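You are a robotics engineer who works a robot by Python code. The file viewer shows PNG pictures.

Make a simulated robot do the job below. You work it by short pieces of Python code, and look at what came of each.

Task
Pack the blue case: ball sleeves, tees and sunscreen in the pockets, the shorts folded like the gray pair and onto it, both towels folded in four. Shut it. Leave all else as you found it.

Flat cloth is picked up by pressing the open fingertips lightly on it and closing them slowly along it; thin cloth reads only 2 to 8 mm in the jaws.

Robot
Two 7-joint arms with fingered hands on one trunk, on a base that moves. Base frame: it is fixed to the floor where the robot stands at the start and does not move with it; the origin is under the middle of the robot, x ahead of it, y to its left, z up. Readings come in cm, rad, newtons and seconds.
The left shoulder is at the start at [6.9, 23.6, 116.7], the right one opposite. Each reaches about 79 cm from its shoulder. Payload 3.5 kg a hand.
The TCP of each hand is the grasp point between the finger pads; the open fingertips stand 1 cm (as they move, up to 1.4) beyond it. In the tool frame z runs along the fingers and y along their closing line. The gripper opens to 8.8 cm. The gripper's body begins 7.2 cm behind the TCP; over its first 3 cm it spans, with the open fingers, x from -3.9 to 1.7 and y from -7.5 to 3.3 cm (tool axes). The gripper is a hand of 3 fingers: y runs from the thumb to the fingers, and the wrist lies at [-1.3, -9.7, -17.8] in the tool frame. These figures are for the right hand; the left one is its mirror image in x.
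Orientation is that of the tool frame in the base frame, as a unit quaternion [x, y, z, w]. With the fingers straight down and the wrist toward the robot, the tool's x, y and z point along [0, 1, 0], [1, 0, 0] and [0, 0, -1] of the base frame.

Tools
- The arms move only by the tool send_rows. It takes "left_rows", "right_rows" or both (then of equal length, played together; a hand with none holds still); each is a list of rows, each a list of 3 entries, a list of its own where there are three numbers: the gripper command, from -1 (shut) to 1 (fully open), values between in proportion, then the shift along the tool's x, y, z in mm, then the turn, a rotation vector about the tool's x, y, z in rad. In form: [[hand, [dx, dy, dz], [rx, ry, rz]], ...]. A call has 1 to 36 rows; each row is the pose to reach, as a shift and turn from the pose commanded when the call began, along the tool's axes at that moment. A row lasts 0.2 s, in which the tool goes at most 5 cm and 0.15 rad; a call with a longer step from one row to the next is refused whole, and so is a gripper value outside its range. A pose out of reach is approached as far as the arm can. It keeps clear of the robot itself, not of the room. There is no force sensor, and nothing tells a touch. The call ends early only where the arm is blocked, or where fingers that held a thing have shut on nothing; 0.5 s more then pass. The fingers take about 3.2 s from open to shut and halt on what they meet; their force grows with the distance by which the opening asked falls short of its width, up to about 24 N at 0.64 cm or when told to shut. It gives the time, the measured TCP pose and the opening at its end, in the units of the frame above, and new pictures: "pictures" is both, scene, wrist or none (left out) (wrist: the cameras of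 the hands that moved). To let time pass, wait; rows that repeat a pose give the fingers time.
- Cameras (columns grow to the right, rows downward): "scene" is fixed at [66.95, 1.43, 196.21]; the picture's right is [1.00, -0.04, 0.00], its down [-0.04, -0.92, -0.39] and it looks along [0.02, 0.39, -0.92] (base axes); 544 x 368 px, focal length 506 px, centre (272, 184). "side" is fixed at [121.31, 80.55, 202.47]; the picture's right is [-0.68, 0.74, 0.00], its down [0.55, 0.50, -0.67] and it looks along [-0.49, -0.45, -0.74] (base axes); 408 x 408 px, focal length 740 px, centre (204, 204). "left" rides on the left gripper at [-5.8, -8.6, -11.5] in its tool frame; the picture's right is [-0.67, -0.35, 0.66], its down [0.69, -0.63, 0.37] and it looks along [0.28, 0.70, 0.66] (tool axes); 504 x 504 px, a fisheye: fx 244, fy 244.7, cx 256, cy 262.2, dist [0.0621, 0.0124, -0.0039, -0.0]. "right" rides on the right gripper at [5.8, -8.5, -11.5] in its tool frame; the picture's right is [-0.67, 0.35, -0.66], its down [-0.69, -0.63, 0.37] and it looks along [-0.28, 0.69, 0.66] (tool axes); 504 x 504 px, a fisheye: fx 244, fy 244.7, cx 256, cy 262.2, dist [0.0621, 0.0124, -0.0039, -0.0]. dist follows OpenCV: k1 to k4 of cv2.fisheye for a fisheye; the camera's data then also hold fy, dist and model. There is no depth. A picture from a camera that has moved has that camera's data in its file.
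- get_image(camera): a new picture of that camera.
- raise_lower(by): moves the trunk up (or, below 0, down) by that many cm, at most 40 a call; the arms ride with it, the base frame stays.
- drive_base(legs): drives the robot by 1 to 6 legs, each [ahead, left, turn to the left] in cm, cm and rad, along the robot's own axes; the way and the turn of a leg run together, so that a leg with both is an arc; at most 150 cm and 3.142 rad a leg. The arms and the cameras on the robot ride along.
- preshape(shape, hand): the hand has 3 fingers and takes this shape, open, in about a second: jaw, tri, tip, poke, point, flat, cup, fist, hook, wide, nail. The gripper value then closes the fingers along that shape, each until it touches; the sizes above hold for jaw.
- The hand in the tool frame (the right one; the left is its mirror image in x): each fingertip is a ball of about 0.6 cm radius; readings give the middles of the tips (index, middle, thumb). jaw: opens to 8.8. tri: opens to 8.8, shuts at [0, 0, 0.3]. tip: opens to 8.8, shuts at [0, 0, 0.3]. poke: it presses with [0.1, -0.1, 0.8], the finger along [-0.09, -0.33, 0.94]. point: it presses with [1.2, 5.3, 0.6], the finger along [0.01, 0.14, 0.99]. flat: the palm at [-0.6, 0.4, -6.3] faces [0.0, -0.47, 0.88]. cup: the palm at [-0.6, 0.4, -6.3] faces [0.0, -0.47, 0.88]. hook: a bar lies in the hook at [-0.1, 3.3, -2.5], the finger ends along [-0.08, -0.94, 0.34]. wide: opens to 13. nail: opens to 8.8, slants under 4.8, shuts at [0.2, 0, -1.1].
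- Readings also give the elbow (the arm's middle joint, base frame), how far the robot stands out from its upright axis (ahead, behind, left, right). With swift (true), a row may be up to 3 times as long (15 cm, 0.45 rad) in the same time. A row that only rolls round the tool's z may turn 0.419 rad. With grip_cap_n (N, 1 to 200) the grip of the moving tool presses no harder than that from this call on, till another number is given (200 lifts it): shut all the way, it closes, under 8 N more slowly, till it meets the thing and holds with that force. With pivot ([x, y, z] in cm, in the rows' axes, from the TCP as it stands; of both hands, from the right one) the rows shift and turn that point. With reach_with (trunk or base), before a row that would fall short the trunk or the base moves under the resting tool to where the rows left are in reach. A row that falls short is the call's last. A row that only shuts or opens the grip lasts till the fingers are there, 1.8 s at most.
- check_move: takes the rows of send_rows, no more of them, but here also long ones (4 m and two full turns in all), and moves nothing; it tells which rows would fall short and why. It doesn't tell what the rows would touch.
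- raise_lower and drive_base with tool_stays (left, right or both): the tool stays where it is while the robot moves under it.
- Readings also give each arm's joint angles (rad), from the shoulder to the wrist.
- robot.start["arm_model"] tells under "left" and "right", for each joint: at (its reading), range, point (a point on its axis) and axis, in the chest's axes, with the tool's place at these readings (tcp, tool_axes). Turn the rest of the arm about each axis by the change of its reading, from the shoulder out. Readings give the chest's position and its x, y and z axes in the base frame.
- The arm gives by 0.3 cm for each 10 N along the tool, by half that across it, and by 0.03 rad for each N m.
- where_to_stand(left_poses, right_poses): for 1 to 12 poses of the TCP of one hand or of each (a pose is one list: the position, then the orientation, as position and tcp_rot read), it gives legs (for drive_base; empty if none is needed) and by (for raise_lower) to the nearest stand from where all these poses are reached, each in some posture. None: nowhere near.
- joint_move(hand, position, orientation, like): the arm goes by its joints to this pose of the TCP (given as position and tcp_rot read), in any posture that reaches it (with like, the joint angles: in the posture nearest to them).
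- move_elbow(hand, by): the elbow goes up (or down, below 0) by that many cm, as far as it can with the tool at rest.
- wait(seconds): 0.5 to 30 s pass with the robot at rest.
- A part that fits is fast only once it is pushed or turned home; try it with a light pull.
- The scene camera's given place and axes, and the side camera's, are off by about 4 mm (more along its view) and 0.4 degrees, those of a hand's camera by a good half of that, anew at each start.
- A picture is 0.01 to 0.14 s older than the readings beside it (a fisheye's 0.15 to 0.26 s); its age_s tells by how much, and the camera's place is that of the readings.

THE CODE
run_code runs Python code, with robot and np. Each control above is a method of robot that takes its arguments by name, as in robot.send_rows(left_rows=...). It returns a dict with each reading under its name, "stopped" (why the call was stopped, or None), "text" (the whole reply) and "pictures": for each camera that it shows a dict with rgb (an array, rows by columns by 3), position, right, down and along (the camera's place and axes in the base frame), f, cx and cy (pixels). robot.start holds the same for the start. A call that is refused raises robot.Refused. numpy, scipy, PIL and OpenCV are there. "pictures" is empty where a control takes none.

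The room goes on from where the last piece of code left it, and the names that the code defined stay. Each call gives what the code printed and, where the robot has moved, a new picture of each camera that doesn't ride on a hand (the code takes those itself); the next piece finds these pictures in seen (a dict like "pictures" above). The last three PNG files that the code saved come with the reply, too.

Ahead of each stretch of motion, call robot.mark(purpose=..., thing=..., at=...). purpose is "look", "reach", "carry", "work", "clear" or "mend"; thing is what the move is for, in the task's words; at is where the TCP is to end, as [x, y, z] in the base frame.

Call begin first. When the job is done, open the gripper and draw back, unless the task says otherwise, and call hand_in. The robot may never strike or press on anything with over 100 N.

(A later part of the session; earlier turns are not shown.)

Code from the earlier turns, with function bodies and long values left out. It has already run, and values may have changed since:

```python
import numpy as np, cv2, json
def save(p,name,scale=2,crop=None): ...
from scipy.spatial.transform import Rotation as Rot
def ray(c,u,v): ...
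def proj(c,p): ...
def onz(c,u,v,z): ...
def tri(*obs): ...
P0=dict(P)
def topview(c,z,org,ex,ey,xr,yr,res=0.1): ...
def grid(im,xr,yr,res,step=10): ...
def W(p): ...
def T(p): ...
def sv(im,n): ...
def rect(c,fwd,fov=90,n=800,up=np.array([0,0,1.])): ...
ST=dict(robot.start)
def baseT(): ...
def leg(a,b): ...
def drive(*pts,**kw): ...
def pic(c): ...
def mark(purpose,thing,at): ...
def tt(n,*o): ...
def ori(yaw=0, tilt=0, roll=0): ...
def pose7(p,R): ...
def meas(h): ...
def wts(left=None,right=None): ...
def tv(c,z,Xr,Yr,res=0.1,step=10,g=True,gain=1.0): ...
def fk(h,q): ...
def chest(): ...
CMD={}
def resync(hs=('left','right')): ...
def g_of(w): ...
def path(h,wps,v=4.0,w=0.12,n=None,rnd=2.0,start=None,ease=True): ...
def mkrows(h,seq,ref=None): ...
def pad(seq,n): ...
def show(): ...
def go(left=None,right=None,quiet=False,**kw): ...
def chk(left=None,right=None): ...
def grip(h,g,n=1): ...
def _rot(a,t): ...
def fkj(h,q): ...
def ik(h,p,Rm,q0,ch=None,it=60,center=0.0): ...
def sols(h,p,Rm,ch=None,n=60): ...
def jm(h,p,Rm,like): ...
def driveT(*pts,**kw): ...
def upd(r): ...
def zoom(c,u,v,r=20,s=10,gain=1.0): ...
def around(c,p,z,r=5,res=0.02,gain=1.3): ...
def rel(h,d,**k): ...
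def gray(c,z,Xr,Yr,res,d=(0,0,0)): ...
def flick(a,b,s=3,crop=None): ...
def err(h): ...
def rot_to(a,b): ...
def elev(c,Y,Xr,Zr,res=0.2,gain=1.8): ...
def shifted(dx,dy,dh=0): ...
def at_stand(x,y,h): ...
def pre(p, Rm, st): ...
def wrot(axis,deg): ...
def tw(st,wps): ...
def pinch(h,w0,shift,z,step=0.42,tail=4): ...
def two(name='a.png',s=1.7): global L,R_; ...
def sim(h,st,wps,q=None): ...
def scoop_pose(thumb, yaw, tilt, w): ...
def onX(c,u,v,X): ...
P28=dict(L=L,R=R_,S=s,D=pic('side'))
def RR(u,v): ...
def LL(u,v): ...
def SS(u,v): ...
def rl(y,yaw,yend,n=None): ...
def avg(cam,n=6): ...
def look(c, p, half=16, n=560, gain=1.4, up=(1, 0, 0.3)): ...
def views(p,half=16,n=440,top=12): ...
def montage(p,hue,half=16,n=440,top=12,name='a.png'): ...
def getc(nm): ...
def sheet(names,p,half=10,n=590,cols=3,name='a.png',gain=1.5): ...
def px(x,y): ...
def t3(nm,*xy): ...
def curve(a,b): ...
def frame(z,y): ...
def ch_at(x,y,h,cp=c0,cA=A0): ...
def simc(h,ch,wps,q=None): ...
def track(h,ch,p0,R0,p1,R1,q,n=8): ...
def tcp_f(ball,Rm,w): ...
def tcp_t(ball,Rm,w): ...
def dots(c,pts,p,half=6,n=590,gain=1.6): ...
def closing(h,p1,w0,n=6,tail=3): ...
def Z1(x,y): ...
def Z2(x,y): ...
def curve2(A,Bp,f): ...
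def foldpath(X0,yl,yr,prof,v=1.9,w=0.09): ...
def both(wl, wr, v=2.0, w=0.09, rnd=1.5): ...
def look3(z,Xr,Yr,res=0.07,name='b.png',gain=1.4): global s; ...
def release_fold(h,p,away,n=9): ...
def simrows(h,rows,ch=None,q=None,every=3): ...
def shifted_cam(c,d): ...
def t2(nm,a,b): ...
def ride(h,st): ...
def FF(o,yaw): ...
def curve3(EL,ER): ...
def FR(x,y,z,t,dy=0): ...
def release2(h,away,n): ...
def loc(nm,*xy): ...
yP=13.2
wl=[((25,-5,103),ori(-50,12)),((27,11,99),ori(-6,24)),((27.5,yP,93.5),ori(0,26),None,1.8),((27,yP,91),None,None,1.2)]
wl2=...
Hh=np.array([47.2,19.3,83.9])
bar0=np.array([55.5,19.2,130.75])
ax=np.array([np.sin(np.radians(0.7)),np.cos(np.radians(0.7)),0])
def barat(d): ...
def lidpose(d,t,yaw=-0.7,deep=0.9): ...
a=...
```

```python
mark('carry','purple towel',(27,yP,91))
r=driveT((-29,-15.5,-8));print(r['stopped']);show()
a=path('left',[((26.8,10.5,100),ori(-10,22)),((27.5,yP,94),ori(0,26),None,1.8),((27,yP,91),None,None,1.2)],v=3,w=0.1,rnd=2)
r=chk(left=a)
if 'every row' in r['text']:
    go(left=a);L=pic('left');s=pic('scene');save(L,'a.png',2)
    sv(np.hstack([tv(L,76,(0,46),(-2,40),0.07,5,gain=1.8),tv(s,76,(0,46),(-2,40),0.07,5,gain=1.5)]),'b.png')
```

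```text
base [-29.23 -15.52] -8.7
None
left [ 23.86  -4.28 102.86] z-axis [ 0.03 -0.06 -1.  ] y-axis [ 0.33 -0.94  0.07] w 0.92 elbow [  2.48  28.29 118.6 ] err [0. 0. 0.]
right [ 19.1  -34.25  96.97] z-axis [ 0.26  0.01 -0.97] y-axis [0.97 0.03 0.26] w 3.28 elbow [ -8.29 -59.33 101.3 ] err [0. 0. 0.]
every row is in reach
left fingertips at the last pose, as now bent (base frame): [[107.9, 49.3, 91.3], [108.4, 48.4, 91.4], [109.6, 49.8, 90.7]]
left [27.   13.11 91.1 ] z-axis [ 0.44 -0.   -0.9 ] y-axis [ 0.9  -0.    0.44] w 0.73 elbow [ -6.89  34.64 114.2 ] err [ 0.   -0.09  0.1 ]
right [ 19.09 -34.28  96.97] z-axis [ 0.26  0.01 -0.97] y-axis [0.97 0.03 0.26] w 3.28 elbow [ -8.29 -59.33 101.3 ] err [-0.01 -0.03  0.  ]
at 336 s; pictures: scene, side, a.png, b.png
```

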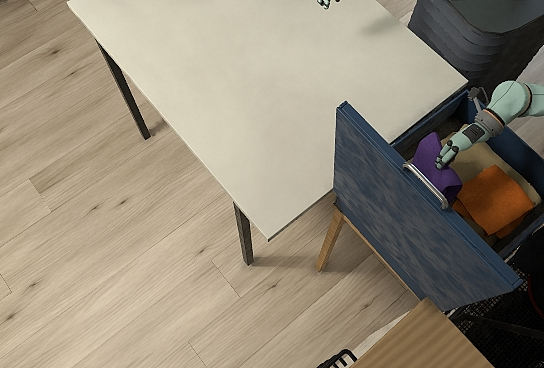

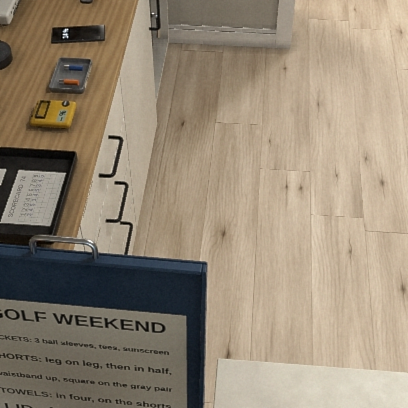

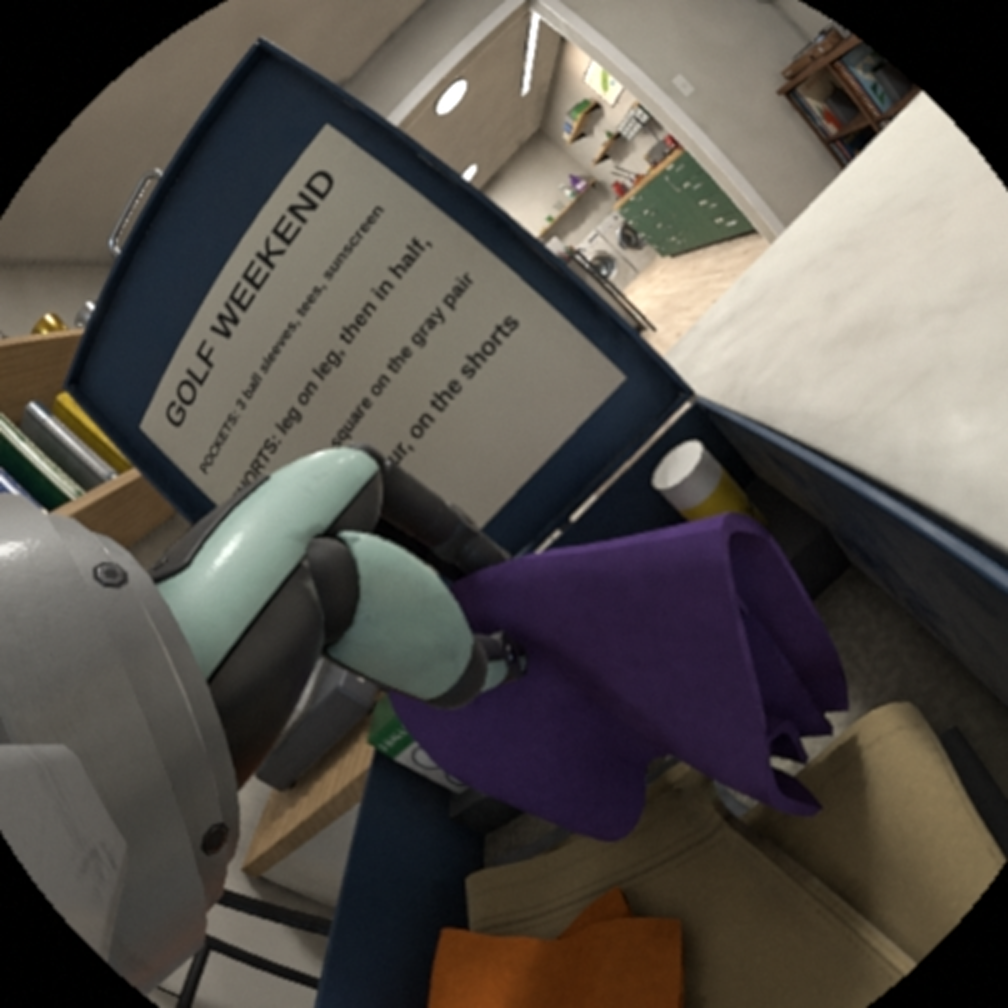

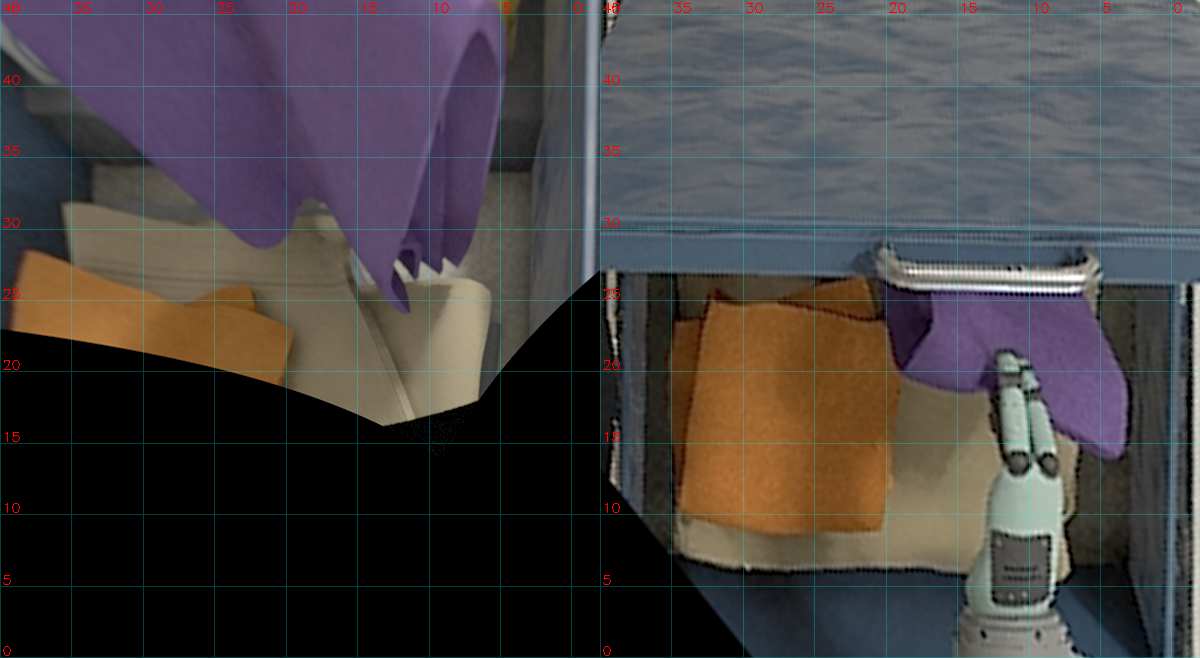

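```python
mark('carry','purple towel',(12.3,yP,79.2))
a=path('left',[((27.6,yP,88.7),ori(0,14),None,1.0),((23,yP,87.3),ori(0,17)),((18,yP,84.4),ori(0,22)),((14,yP,81.2),ori(0,18)),((12.3,yP,79.2),ori(0,13),None,1.2)],v=1.6,w=0.08,rnd=1)
r=chk(left=a)
if 'every row' in r['text']:
    go(left=a);L=pic('left');s=pic('scene');save(L,'a.png',2)
    sv(np.hstack([tv(L,77,(0,46),(-2,40),0.06,5,gain=1.8),tv(s,77,(0,46),(-2,40),0.06,5,gain=1.7)]),'b.png')
```

```text
every row is in reach
left fingertips at the last pose, as now bent (base frame): [[119.8, 58.3, 79.2], [120.0, 57.2, 79.1], [121.7, 58.0, 79.2]]
left [12.25 13.11 79.31] z-axis [ 0.23 -0.   -0.97] y-axis [ 0.97 -0.    0.23] w 0.55 elbow [-11.14  35.99 111.  ] err [-0.05 -0.09  0.11]
right [ 19.09 -34.28  96.97] z-axis [ 0.26  0.01 -0.97] y-axis [0.97 0.03 0.26] w 3.28 elbow [ -8.37 -59.27 101.3 ] err [-0.01 -0.03  0.  ]
at 339 s; pictures: scene, side, a.png, b.png
```

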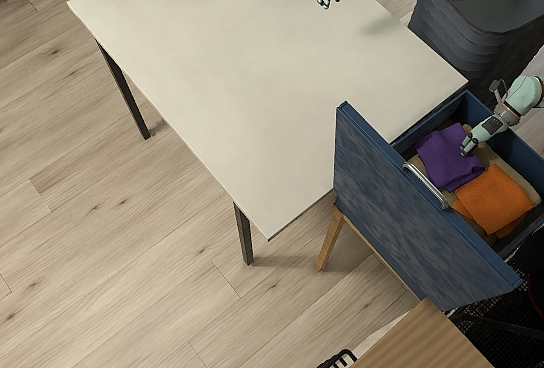

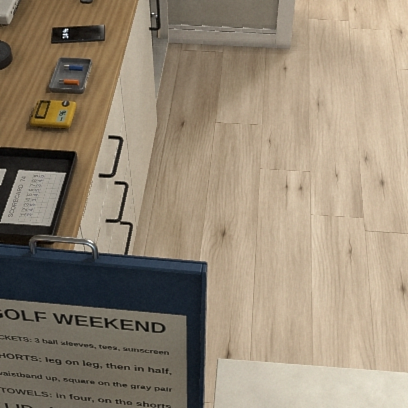

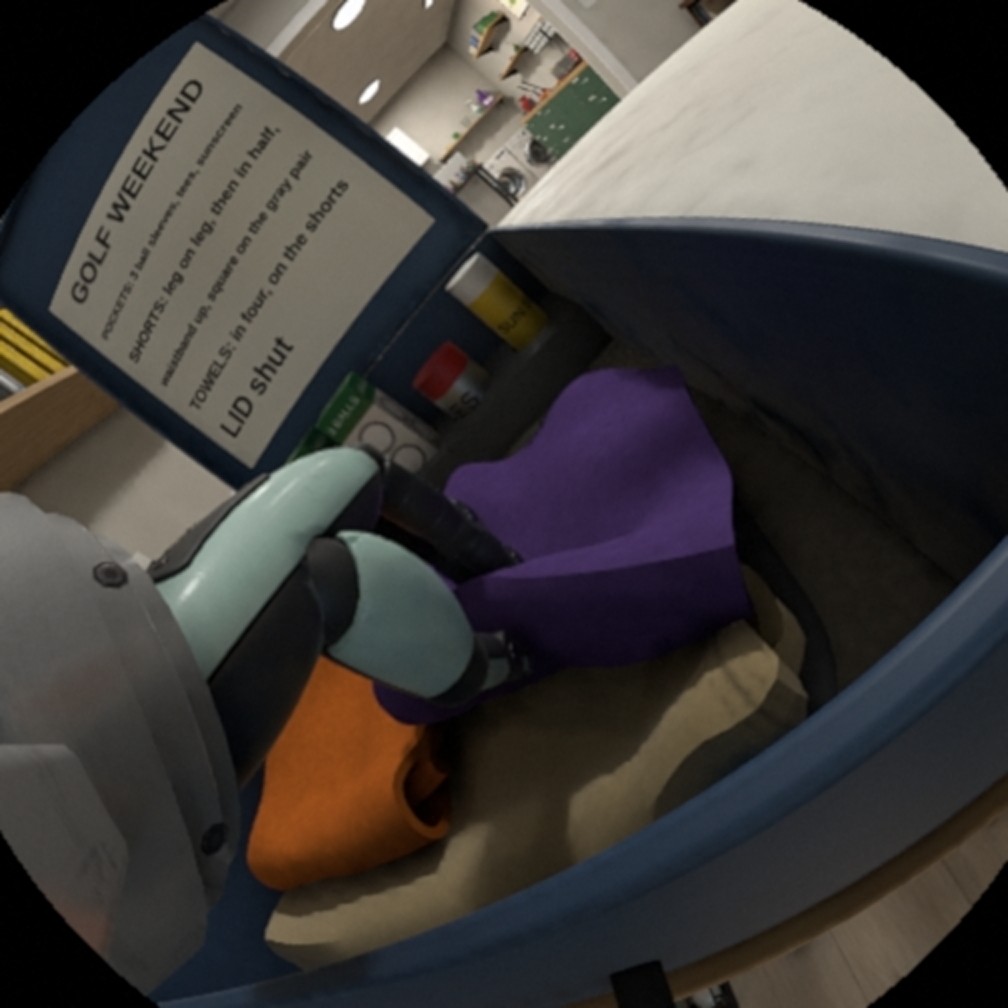

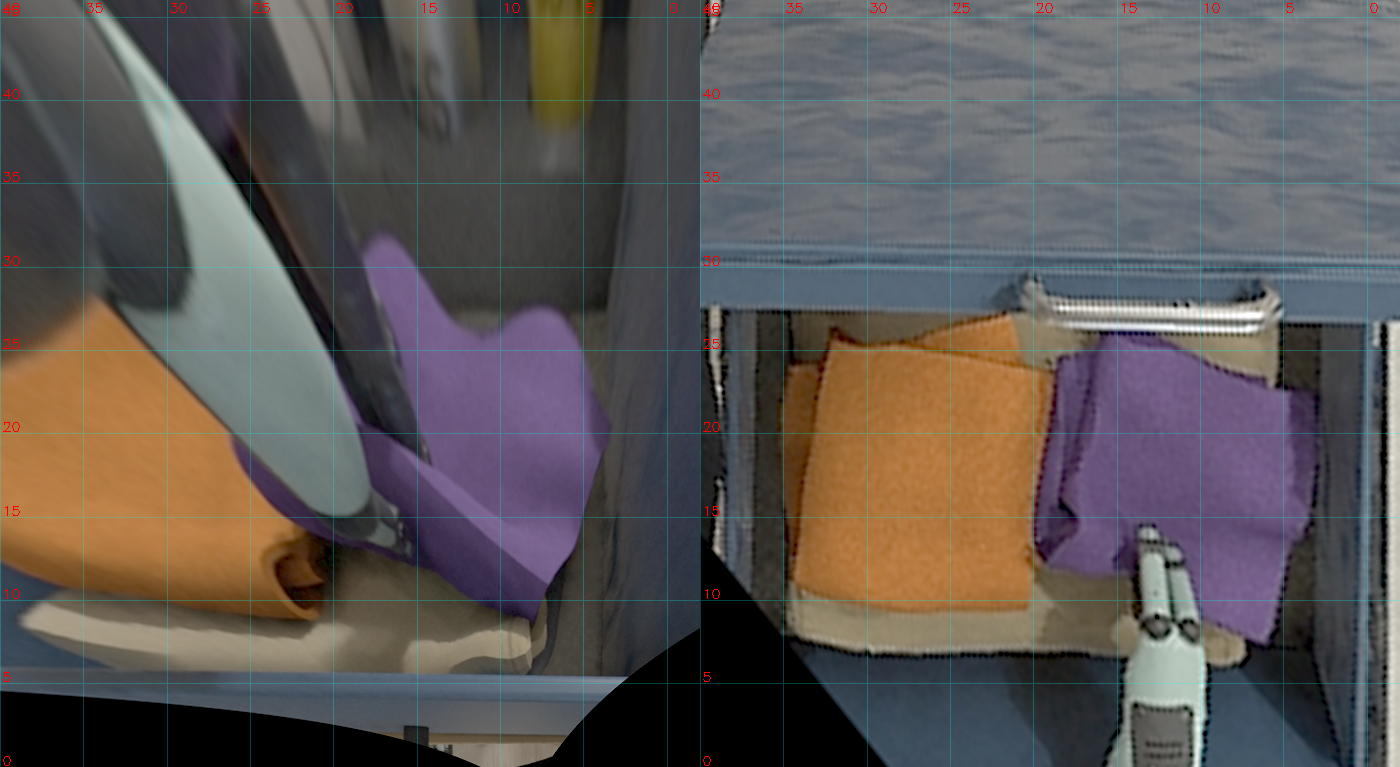

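```python
show()
import inspect
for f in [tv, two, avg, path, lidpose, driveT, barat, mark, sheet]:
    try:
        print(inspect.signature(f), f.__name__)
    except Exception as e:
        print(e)
s=avg('scene',4); sd=avg('side',4); L=avg('left',2)
from PIL import Image
Image.fromarray(s['rgb'].astype(np.uint8)).resize((1088,736),Image.LANCZOS).save('s.png')
Image.fromarray(sd['rgb'].astype(np.uint8)).resize((816,816),Image.LANCZOS).save('sd.png')
Image.fromarray(L['rgb'].astype(np.uint8)).resize((1008,1008),Image.LANCZOS).save('l.png')
```

```text
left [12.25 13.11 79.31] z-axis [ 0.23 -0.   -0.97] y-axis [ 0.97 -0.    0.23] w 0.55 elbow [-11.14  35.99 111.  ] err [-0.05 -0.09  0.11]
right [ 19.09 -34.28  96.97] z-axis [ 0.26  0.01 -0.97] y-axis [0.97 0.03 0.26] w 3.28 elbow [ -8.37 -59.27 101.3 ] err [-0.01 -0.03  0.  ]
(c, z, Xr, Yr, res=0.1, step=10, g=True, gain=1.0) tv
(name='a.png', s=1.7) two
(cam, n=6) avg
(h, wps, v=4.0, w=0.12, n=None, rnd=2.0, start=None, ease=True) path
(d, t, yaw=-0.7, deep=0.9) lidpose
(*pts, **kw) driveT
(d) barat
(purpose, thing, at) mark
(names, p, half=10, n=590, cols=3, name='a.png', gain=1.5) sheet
at 339 s; pictures: s.png, sd.png, l.png
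```

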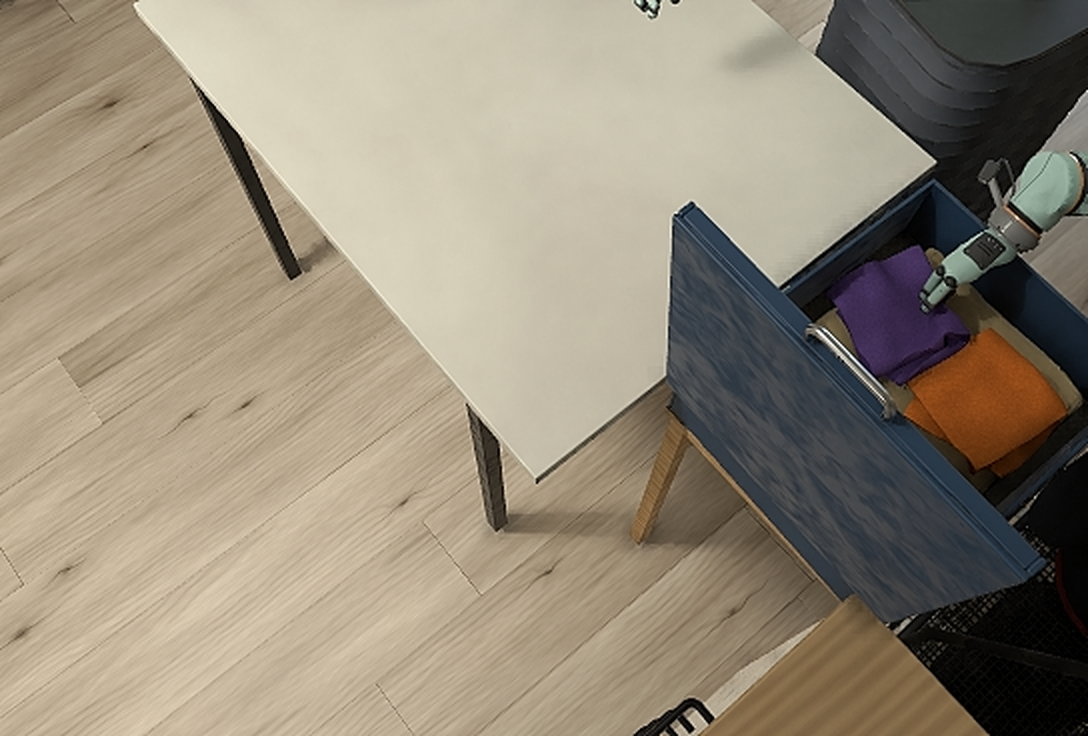

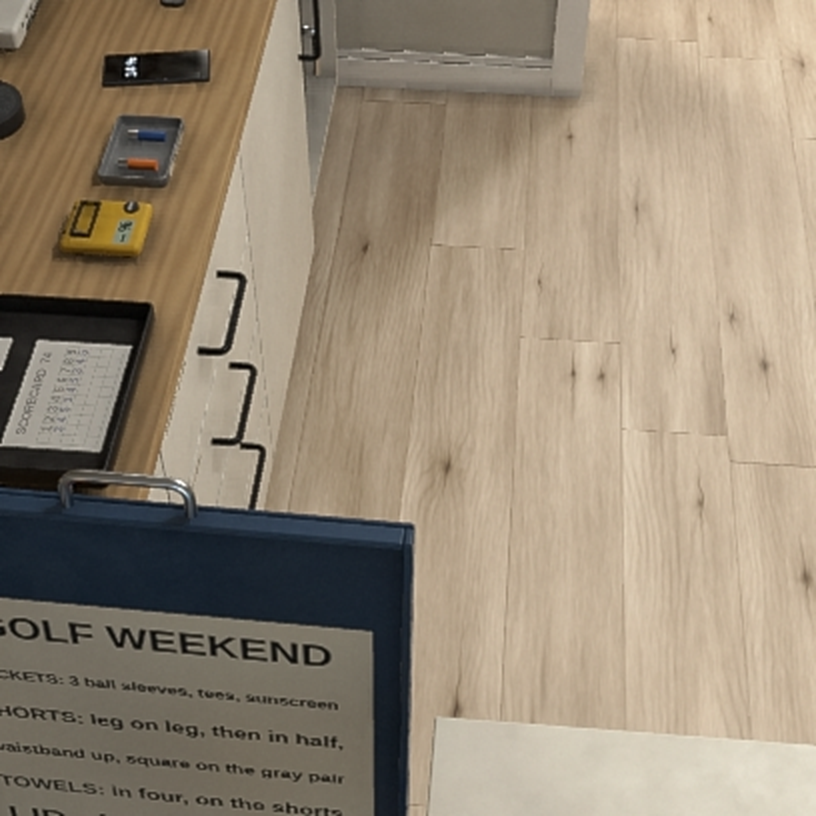

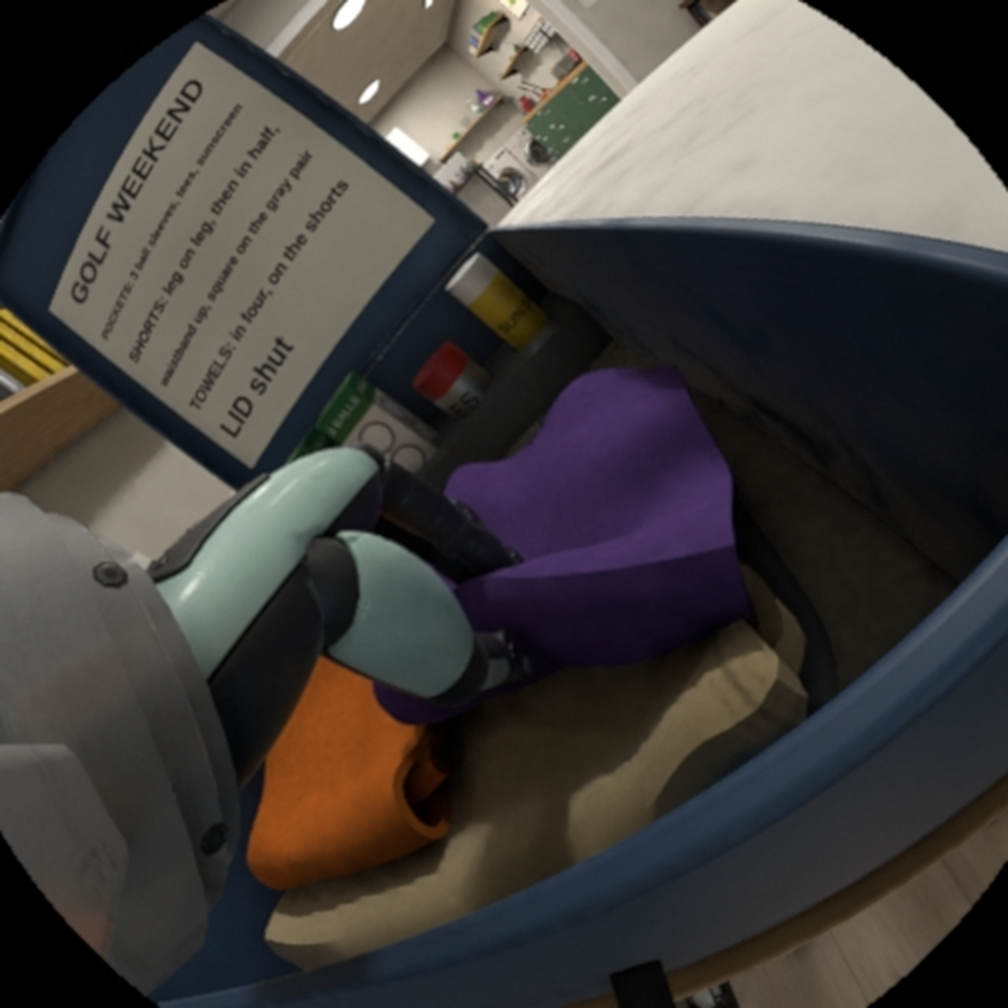

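```python
import inspect
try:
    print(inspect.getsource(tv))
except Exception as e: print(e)
sb=shifted_cam(s,(-0.7,0.3))
a=tv(sb,77,(0,36),(-2,40),res=0.05,step=5,gain=1.7)
b=tv(L,77,(0,36),(-2,40),res=0.05,step=5,gain=1.7)
print(type(a), getattr(a,'shape',None), getattr(a,'size',None))
A=np.array(a);B=np.array(b)
Image.fromarray(np.hstack([A,B]).astype(np.uint8)).save('a.png')
```

```text
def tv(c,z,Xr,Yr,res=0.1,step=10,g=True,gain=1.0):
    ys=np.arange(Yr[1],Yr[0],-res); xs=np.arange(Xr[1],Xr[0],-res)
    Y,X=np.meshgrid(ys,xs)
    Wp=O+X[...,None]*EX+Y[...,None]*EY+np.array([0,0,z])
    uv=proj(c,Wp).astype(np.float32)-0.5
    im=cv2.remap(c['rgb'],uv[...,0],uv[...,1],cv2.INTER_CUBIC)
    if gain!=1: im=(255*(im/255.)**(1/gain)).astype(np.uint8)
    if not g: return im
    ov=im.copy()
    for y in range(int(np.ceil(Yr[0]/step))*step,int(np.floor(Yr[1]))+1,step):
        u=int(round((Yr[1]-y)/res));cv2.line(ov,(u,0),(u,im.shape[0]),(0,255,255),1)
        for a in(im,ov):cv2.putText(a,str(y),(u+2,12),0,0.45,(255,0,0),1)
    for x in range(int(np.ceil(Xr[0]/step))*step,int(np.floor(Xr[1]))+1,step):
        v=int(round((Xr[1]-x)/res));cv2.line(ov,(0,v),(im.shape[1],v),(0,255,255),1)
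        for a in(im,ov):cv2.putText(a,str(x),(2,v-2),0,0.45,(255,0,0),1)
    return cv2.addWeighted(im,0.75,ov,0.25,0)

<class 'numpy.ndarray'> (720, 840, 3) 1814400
at 339 s; pictures: a.png
```

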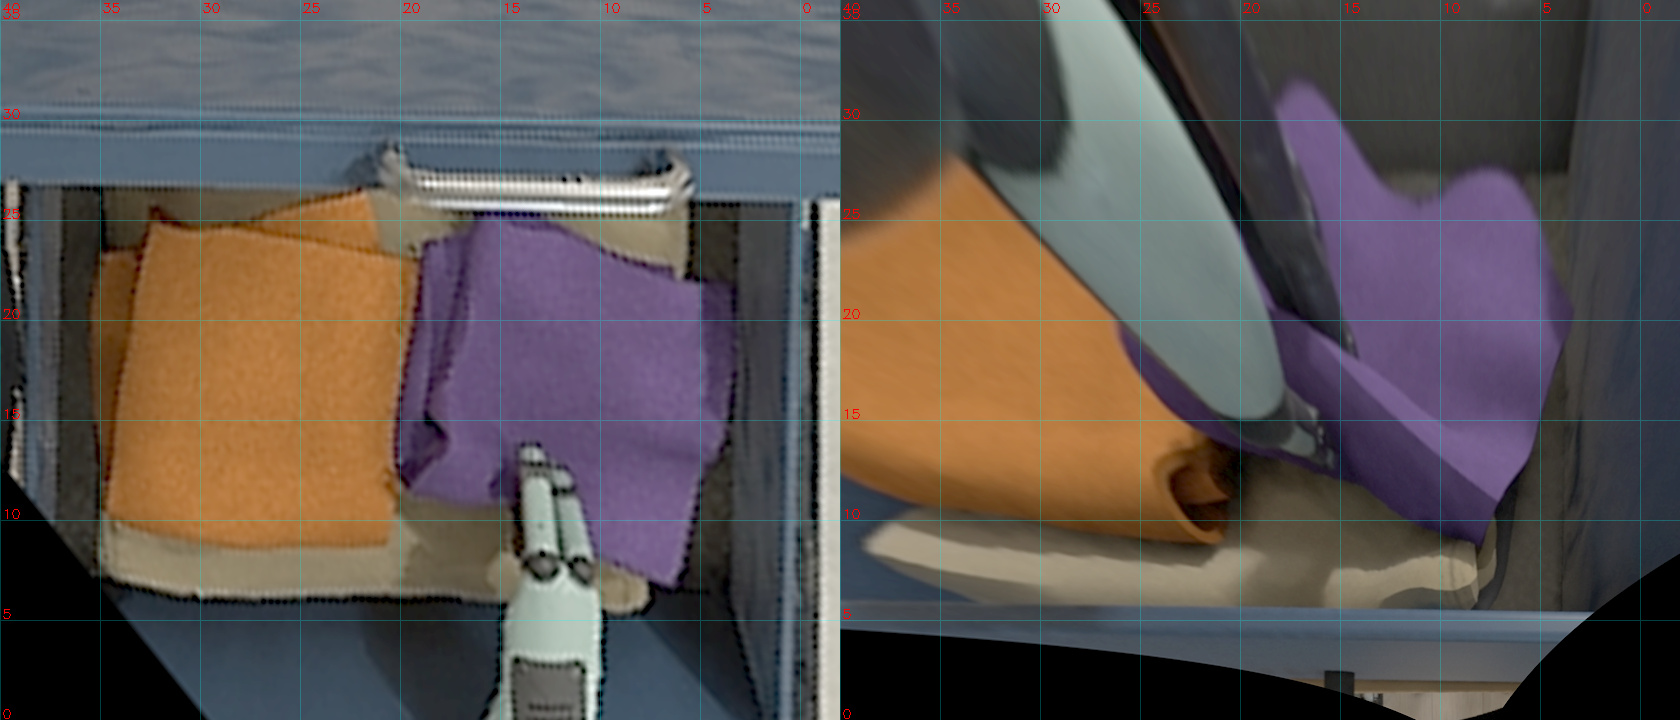

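```python
p0,R0=CMD['left']
g=g_of(3.2)
rows=grip('left',g,4)
print(rows[:1],len(rows))
r1=path('left',[(np.array([12.3,13.2,84.5]),R0,g),(np.array([20,14,95.]),ori(0,25),g)],v=4,start=(p0,R0,g))
r=chk(left=rows+r1); print(r['text'][:300])
```

```text
[(-0.2727272727272727, array([12.3, 13.2, 79.2]), array([[ 0.  ,  0.97,  0.22],
       [ 1.  ,  0.  ,  0.  ],
       [ 0.  ,  0.22, -0.97]]))] 4
every row is in reach
left fingertips at the last pose, as now bent (base frame): [[114.2, 53.3, 95.2], [114.4, 52.1, 95.3], [116.1, 52.9, 94.8]]
every row is in reach
left fingertips at the last pose, as now bent (base frame): [[114.2, 53.3, 95.2], [114.4, 52.1, 95.3], [116.1, 52.9, 94.8]]
at 339 s; pictures: scene, side
```

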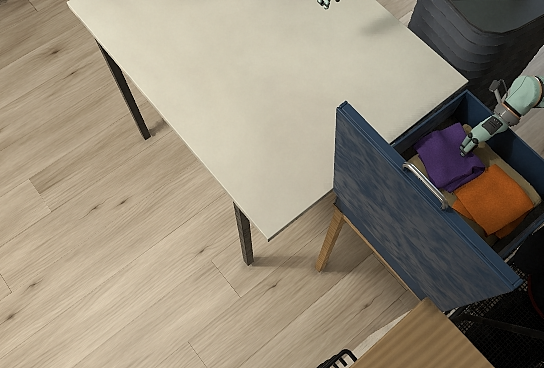

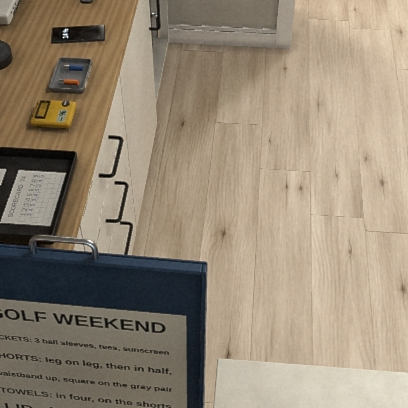

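```python
mark('clear','purple towel',(18,14,93))
r1=path('left',[(np.array([12.3,13.2,84.5]),R0,g),(np.array([18,14,93.]),ori(0,18),g)],v=4,start=(p0,R0,g))
r=go(left=grip('left',g,2))
print(r['stopped']); show()
r=go(left=path('left',[(np.array([12.3,13.2,84.5]),R0,g),(np.array([18,14,93.]),ori(0,18),g)],v=4))
print(r['stopped']); show()
s=avg('scene',4); L=avg('left',2)
P44=L; S44=s
sb=shifted_cam(s,(-0.7,0.3))
a=tv(sb,77,(0,36),(-2,40),res=0.05,step=5,gain=1.7)
b=tv(L,77,(0,36),(-2,40),res=0.05,step=5,gain=1.7)
Image.fromarray(np.hstack([a,b]).astype(np.uint8)).save('a.png')
Image.fromarray((255*(L['rgb']/255.)**(1/1.4)).astype(np.uint8)).resize((1008,1008),Image.LANCZOS).save('l.png')
```

```text
left [12.24 13.11 79.32] z-axis [ 0.22 -0.   -0.97] y-axis [ 0.97 -0.    0.22] w 3.34 elbow [-11.06  35.93 111.  ] err [-0.06 -0.09  0.12]
right [ 19.08 -34.28  96.97] z-axis [ 0.26  0.01 -0.97] y-axis [0.97 0.03 0.26] w 3.28 elbow [ -8.37 -59.27 101.3 ] err [-0.02 -0.04  0.  ]
None
left [12.24 13.11 79.32] z-axis [ 0.22 -0.   -0.97] y-axis [ 0.97 -0.    0.22] w 3.34 elbow [-11.06  35.93 111.  ] err [-0.06 -0.09  0.12]
right [ 19.08 -34.28  96.97] z-axis [ 0.26  0.01 -0.97] y-axis [0.97 0.03 0.26] w 3.28 elbow [ -8.37 -59.27 101.3 ] err [-0.02 -0.04  0.  ]
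left [17.99 13.93 93.1 ] z-axis [ 0.31  0.   -0.95] y-axis [ 0.95 -0.    0.31] w 3.3 elbow [-11.19  35.76 121.4 ] err [-0.01 -0.07  0.1 ]
right [ 19.08 -34.28  96.96] z-axis [ 0.26  0.01 -0.97] y-axis [0.97 0.03 0.26] w 3.28 elbow [ -8.37 -59.27 101.3 ] err [-0.02 -0.03 -0.01]
None
left [17.99 13.93 93.1 ] z-axis [ 0.31  0.   -0.95] y-axis [ 0.95 -0.    0.31] w 3.3 elbow [-11.19  35.76 121.4 ] err [-0.01 -0.07  0.1 ]
right [ 19.08 -34.28  96.96] z-axis [ 0.26  0.01 -0.97] y-axis [0.97 0.03 0.26] w 3.28 elbow [ -8.37 -59.27 101.3 ] err [-0.02 -0.03 -0.01]
at 342 s; pictures: scene, side, a.png, l.png
```

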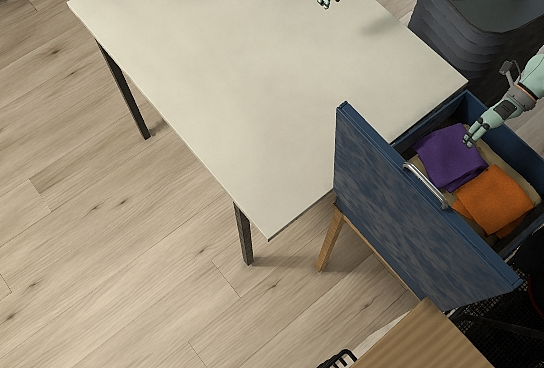

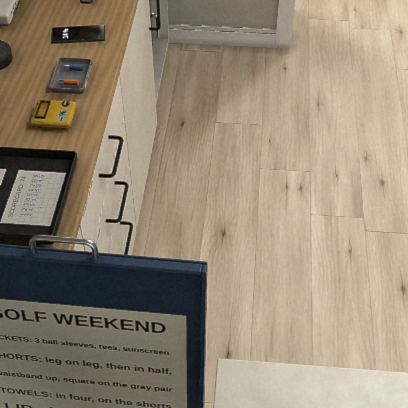

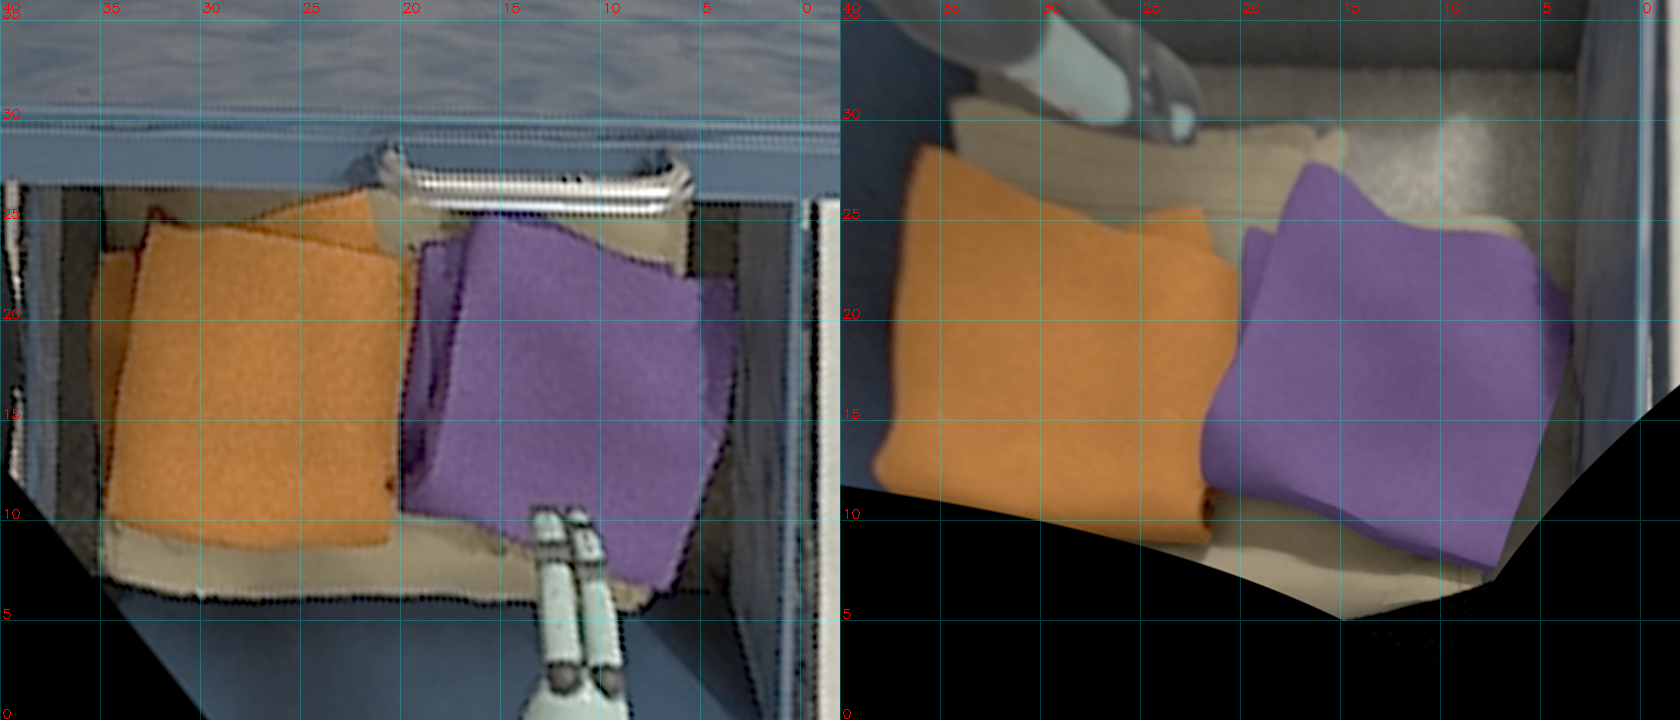

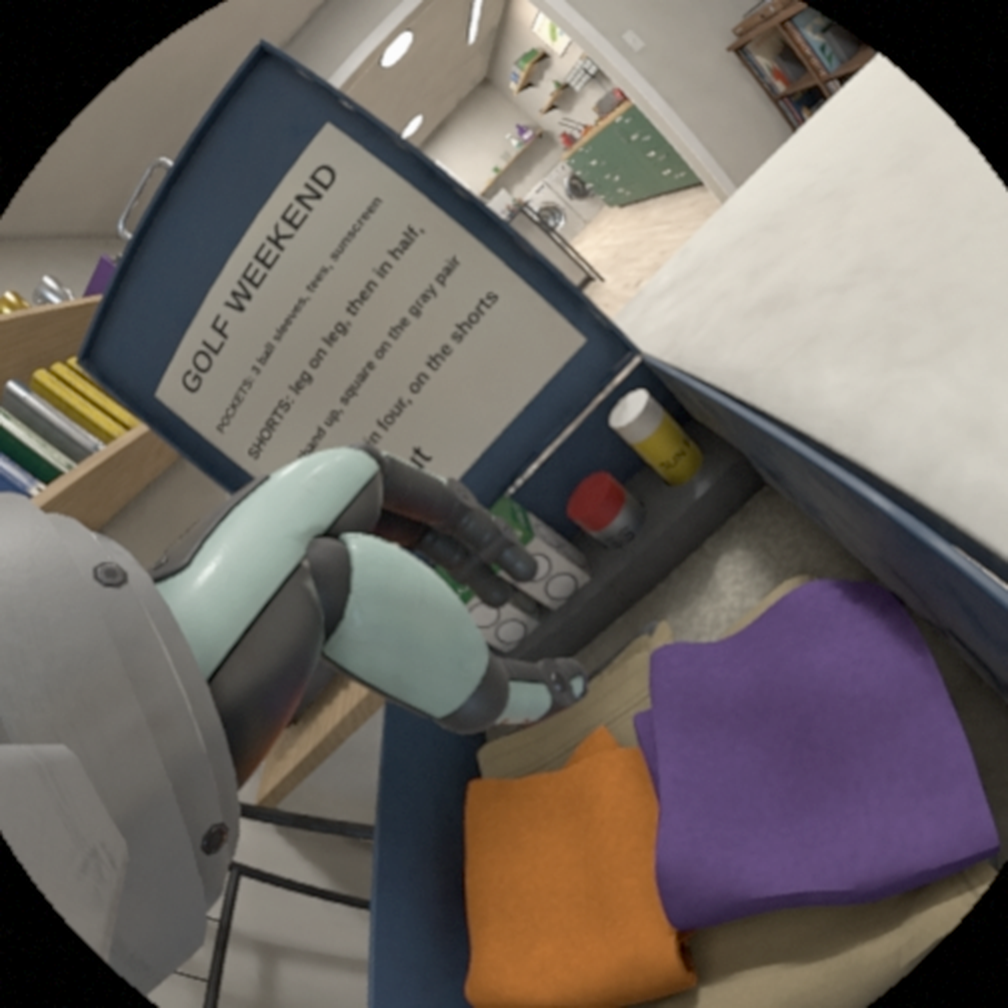

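```python
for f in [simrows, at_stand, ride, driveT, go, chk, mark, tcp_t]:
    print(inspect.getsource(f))
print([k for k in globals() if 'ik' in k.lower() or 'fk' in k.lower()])
print(Hh,bar0,ax)
for d in range(0,101,10): print(d, barat(d).round(2))
print([ (j['range']) for j in robot.start['arm_model']['left']['joints']] if 'joints' in robot.start['arm_model']['left'] else robot.start['arm_model']['left'].keys())
print({k:v for k,v in ST.items() if 'joint' in k})
```

```text
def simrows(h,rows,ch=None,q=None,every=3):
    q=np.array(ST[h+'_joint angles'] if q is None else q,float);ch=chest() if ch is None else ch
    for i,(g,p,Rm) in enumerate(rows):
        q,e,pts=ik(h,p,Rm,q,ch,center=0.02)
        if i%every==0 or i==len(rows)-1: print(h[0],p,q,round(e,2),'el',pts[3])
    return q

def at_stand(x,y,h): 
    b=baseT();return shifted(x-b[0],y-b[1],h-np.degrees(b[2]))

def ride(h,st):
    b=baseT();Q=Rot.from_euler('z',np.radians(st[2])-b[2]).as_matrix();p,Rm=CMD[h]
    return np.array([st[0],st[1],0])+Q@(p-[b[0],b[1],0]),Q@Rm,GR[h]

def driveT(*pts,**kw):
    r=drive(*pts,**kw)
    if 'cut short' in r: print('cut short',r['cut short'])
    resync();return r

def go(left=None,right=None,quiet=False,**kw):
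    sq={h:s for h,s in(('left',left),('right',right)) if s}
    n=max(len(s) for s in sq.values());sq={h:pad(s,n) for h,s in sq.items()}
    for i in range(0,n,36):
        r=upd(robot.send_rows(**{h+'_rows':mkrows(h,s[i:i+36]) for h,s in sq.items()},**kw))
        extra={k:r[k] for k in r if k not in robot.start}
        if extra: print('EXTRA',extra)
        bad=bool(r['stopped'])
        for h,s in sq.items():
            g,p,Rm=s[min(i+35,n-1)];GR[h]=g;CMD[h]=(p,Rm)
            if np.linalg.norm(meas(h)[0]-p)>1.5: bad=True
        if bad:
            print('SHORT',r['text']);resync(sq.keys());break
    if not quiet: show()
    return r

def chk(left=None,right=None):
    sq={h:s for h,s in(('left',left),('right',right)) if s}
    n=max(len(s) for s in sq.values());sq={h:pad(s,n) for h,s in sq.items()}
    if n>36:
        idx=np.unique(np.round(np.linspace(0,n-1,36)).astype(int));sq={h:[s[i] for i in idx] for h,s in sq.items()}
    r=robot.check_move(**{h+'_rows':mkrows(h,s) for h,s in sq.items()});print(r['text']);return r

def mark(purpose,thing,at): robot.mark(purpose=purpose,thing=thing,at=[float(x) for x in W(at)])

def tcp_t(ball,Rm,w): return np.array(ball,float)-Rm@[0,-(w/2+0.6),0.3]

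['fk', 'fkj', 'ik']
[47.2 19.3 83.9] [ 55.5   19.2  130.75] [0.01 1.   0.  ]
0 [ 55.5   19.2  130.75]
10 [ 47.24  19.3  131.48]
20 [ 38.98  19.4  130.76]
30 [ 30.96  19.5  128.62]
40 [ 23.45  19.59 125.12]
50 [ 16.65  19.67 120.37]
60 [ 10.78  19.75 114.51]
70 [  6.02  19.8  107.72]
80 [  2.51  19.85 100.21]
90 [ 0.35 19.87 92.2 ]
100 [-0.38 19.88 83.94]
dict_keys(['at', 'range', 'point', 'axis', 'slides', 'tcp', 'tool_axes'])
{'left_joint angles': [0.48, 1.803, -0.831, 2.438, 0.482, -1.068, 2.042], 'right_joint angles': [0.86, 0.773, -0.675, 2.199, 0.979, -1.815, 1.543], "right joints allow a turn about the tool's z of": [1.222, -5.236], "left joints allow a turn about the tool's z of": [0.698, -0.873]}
at 342 s; pictures: none, as the robot has not moved
```

```python
print(np.round(robot.start['arm_model']['left']['range'],2))
g=g_of(2.4)
for t0 in (50,60,70):
    pb,Rb=lidpose(0,t0)
    pre=pb-7*Rb[:,2]
    rows=path('left',[(np.array([27,17,113.]),ori(0,0.5*(18+t0)+3),None),(pre-6*Rb[:,2]+[0,0,-3],Rb,g),(pre,Rb,g),(pb,Rb,g)],v=4.2,w=0.12,rnd=4)
    arc=[(g,)+lidpose(d,t0) for d in range(5,46,5)]
    print('tilt',t0,len(rows),pre)
    r=chk(left=rows+arc)
    q=simrows('left',rows+arc,every=3)
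```

```text
[[-1.15  2.97]
 [-0.4   2.57]
 [-2.57  2.57]
 [ 0.03  2.51]
 [-2.86  2.86]
 [-2.86  2.86]
 [-3.    3.  ]]
tilt 50 17 [ 50.83  19.26 134.67]
every row is in reach
left fingertips at the last pose, as now bent (base frame): [[116.2, 48.1, 123.9], [117.0, 47.0, 123.9], [118.9, 49.5, 120.5]]
l [18.89 14.3  94.97] [ 0.49  1.83 -0.8   2.42  0.48 -1.03  2.04] 0.0 el [-11.47  35.6  122.3 ]
l [ 23.73  15.91 105.73] [ 0.58  2.01 -0.67  2.35  0.55 -0.87  2.01] 0.0 el [-13.56  34.4  127.62]
l [ 29.51  17.3  115.93] [ 0.67  1.96 -0.5   2.13  0.77 -0.79  1.71] 0.0 el [-12.87  34.5  127.04]
l [ 37.21  18.23 124.96] [ 0.99  1.59 -0.44  1.76  1.06 -0.94  1.14] 0.0 el [ -5.08  33.4  120.7 ]
l [ 45.03  19.13 133.69] [ 1.39  1.3  -0.52  1.26  1.12 -0.93  0.71] 0.0 el [  2.85  27.37 121.34]
l [ 54.82  19.21 131.32] [ 1.67  0.94 -0.57  0.48  1.22 -0.6   0.05] 0.0 el [  8.82  17.14 124.03]
l [ 47.93  19.29 130.9 ] [ 1.4   1.26 -0.61  1.17  1.06 -0.77  0.68] 0.0 el [  3.74  26.52 120.79]
l [ 35.61  19.44 129.29] [ 1.    1.72 -0.45  1.79  1.02 -0.82  1.19] 0.0 el [ -7.69  34.11 123.24]
l [ 24.14  19.58 124.55] [ 1.04  2.31 -0.85  2.27  0.46 -0.58  2.02] 0.0 el [-21.82  32.41 132.47]
l [ 20.63  19.63 122.32] [ 1.21  2.4  -1.07  2.42  0.32 -0.59  2.12] 0.0 el [-25.12  32.3  131.74]
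tilt 60 16 [ 50.22  19.26 133.8 ]
every row is in reach
left fingertips at the last pose, as now bent (base frame): [[116.4, 48.2, 124.2], [117.2, 47.1, 124.3], [118.5, 49.2, 120.4]]
l [18.92 14.31 95.05] [ 0.48  1.83 -0.8   2.42  0.46 -1.04  2.06] 0.0 el [-11.5   35.61 122.3 ]
l [ 23.96  15.99 106.25] [ 0.56  2.02 -0.68  2.36  0.42 -0.9   2.12] 0.0 el [-13.64  34.36 127.74]
l [ 30.21  17.41 116.7 ] [ 0.66  1.96 -0.53  2.15  0.51 -0.79  1.91] 0.0 el [-12.79  34.56 126.82]
l [ 38.29  18.46 126.03] [ 0.97  1.61 -0.49  1.77  0.74 -0.78  1.33] 0.0 el [ -5.58  33.66 120.7 ]
l [ 47.2   19.27 133.51] [ 1.36  1.32 -0.63  1.26  0.8  -0.6   0.88] 0.0 el [  2.54  27.82 120.63]
l [ 56.28  19.19 130.3 ] [ 1.65  1.   -0.97  0.53  1.35 -0.21  0.1 ] 0.0 el [  8.52  18.46 122.9 ]
l [ 43.87  19.34 130.85] [ 1.19  1.44 -0.57  1.48  0.68 -0.64  1.12] 0.0 el [ -0.7   30.77 119.75]
l [ 31.74  19.49 128.17] [ 0.54  2.07 -0.32  2.    0.27 -0.66  2.12] 0.0 el [-14.38  33.37 130.08]
l [ 20.72  19.62 122.45] [ 1.14  2.39 -1.14  2.46 -0.1  -0.81  2.57] 0.0 el [-24.38  32.27 132.04]
tilt 70 16 [ 49.77  19.27 132.84]
every row is in reach
left fingertips at the last pose, as now bent (base frame): [[116.6, 48.4, 124.6], [117.4, 47.2, 124.6], [118.2, 48.9, 120.4]]
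l [18.9 14.3 95. ] [ 0.47  1.83 -0.8   2.43  0.45 -1.04  2.07] 0.0 el [-11.5   35.63 122.23]
l [ 23.82  15.94 105.93] [ 0.53  2.01 -0.69  2.38  0.3  -0.94  2.23] 0.0 el [-13.49  34.45 127.45]
l [ 29.85  17.39 116.15] [ 0.64  1.97 -0.6   2.19  0.24 -0.85  2.17] 0.0 el [-12.95  34.58 126.87]
l [ 37.94  18.49 125.07] [ 0.86  1.65 -0.52  1.84  0.29 -0.71  1.73] 0.0 el [ -6.79  34.26 120.52]
l [ 46.97  19.29 132.21] [ 1.23  1.34 -0.64  1.34  0.2  -0.46  1.41] 0.0 el [  1.49  29.06 118.77]
l [ 56.35  19.19 130.44] [ 1.51  0.98 -0.73  0.6  -0.02 -0.03  1.21] 0.0 el [  8.68  19.1  119.83]
l [ 43.94  19.34 130.99] [ 1.07  1.41 -0.52  1.51  0.19 -0.54  1.49] 0.0 el [ -0.92  31.1  117.83]
l [ 31.81  19.49 128.32] [ 0.07  1.78  0.25  2.    0.08 -0.76  2.03] 0.0 el [-12.6   35.86 122.29]
l [ 20.79  19.62 122.59] [-0.38  1.31  0.75  2.41  0.17 -0.81  1.65] 0.0 el [-21.16  37.38 110.62]
at 342 s; pictures: scene, side
```

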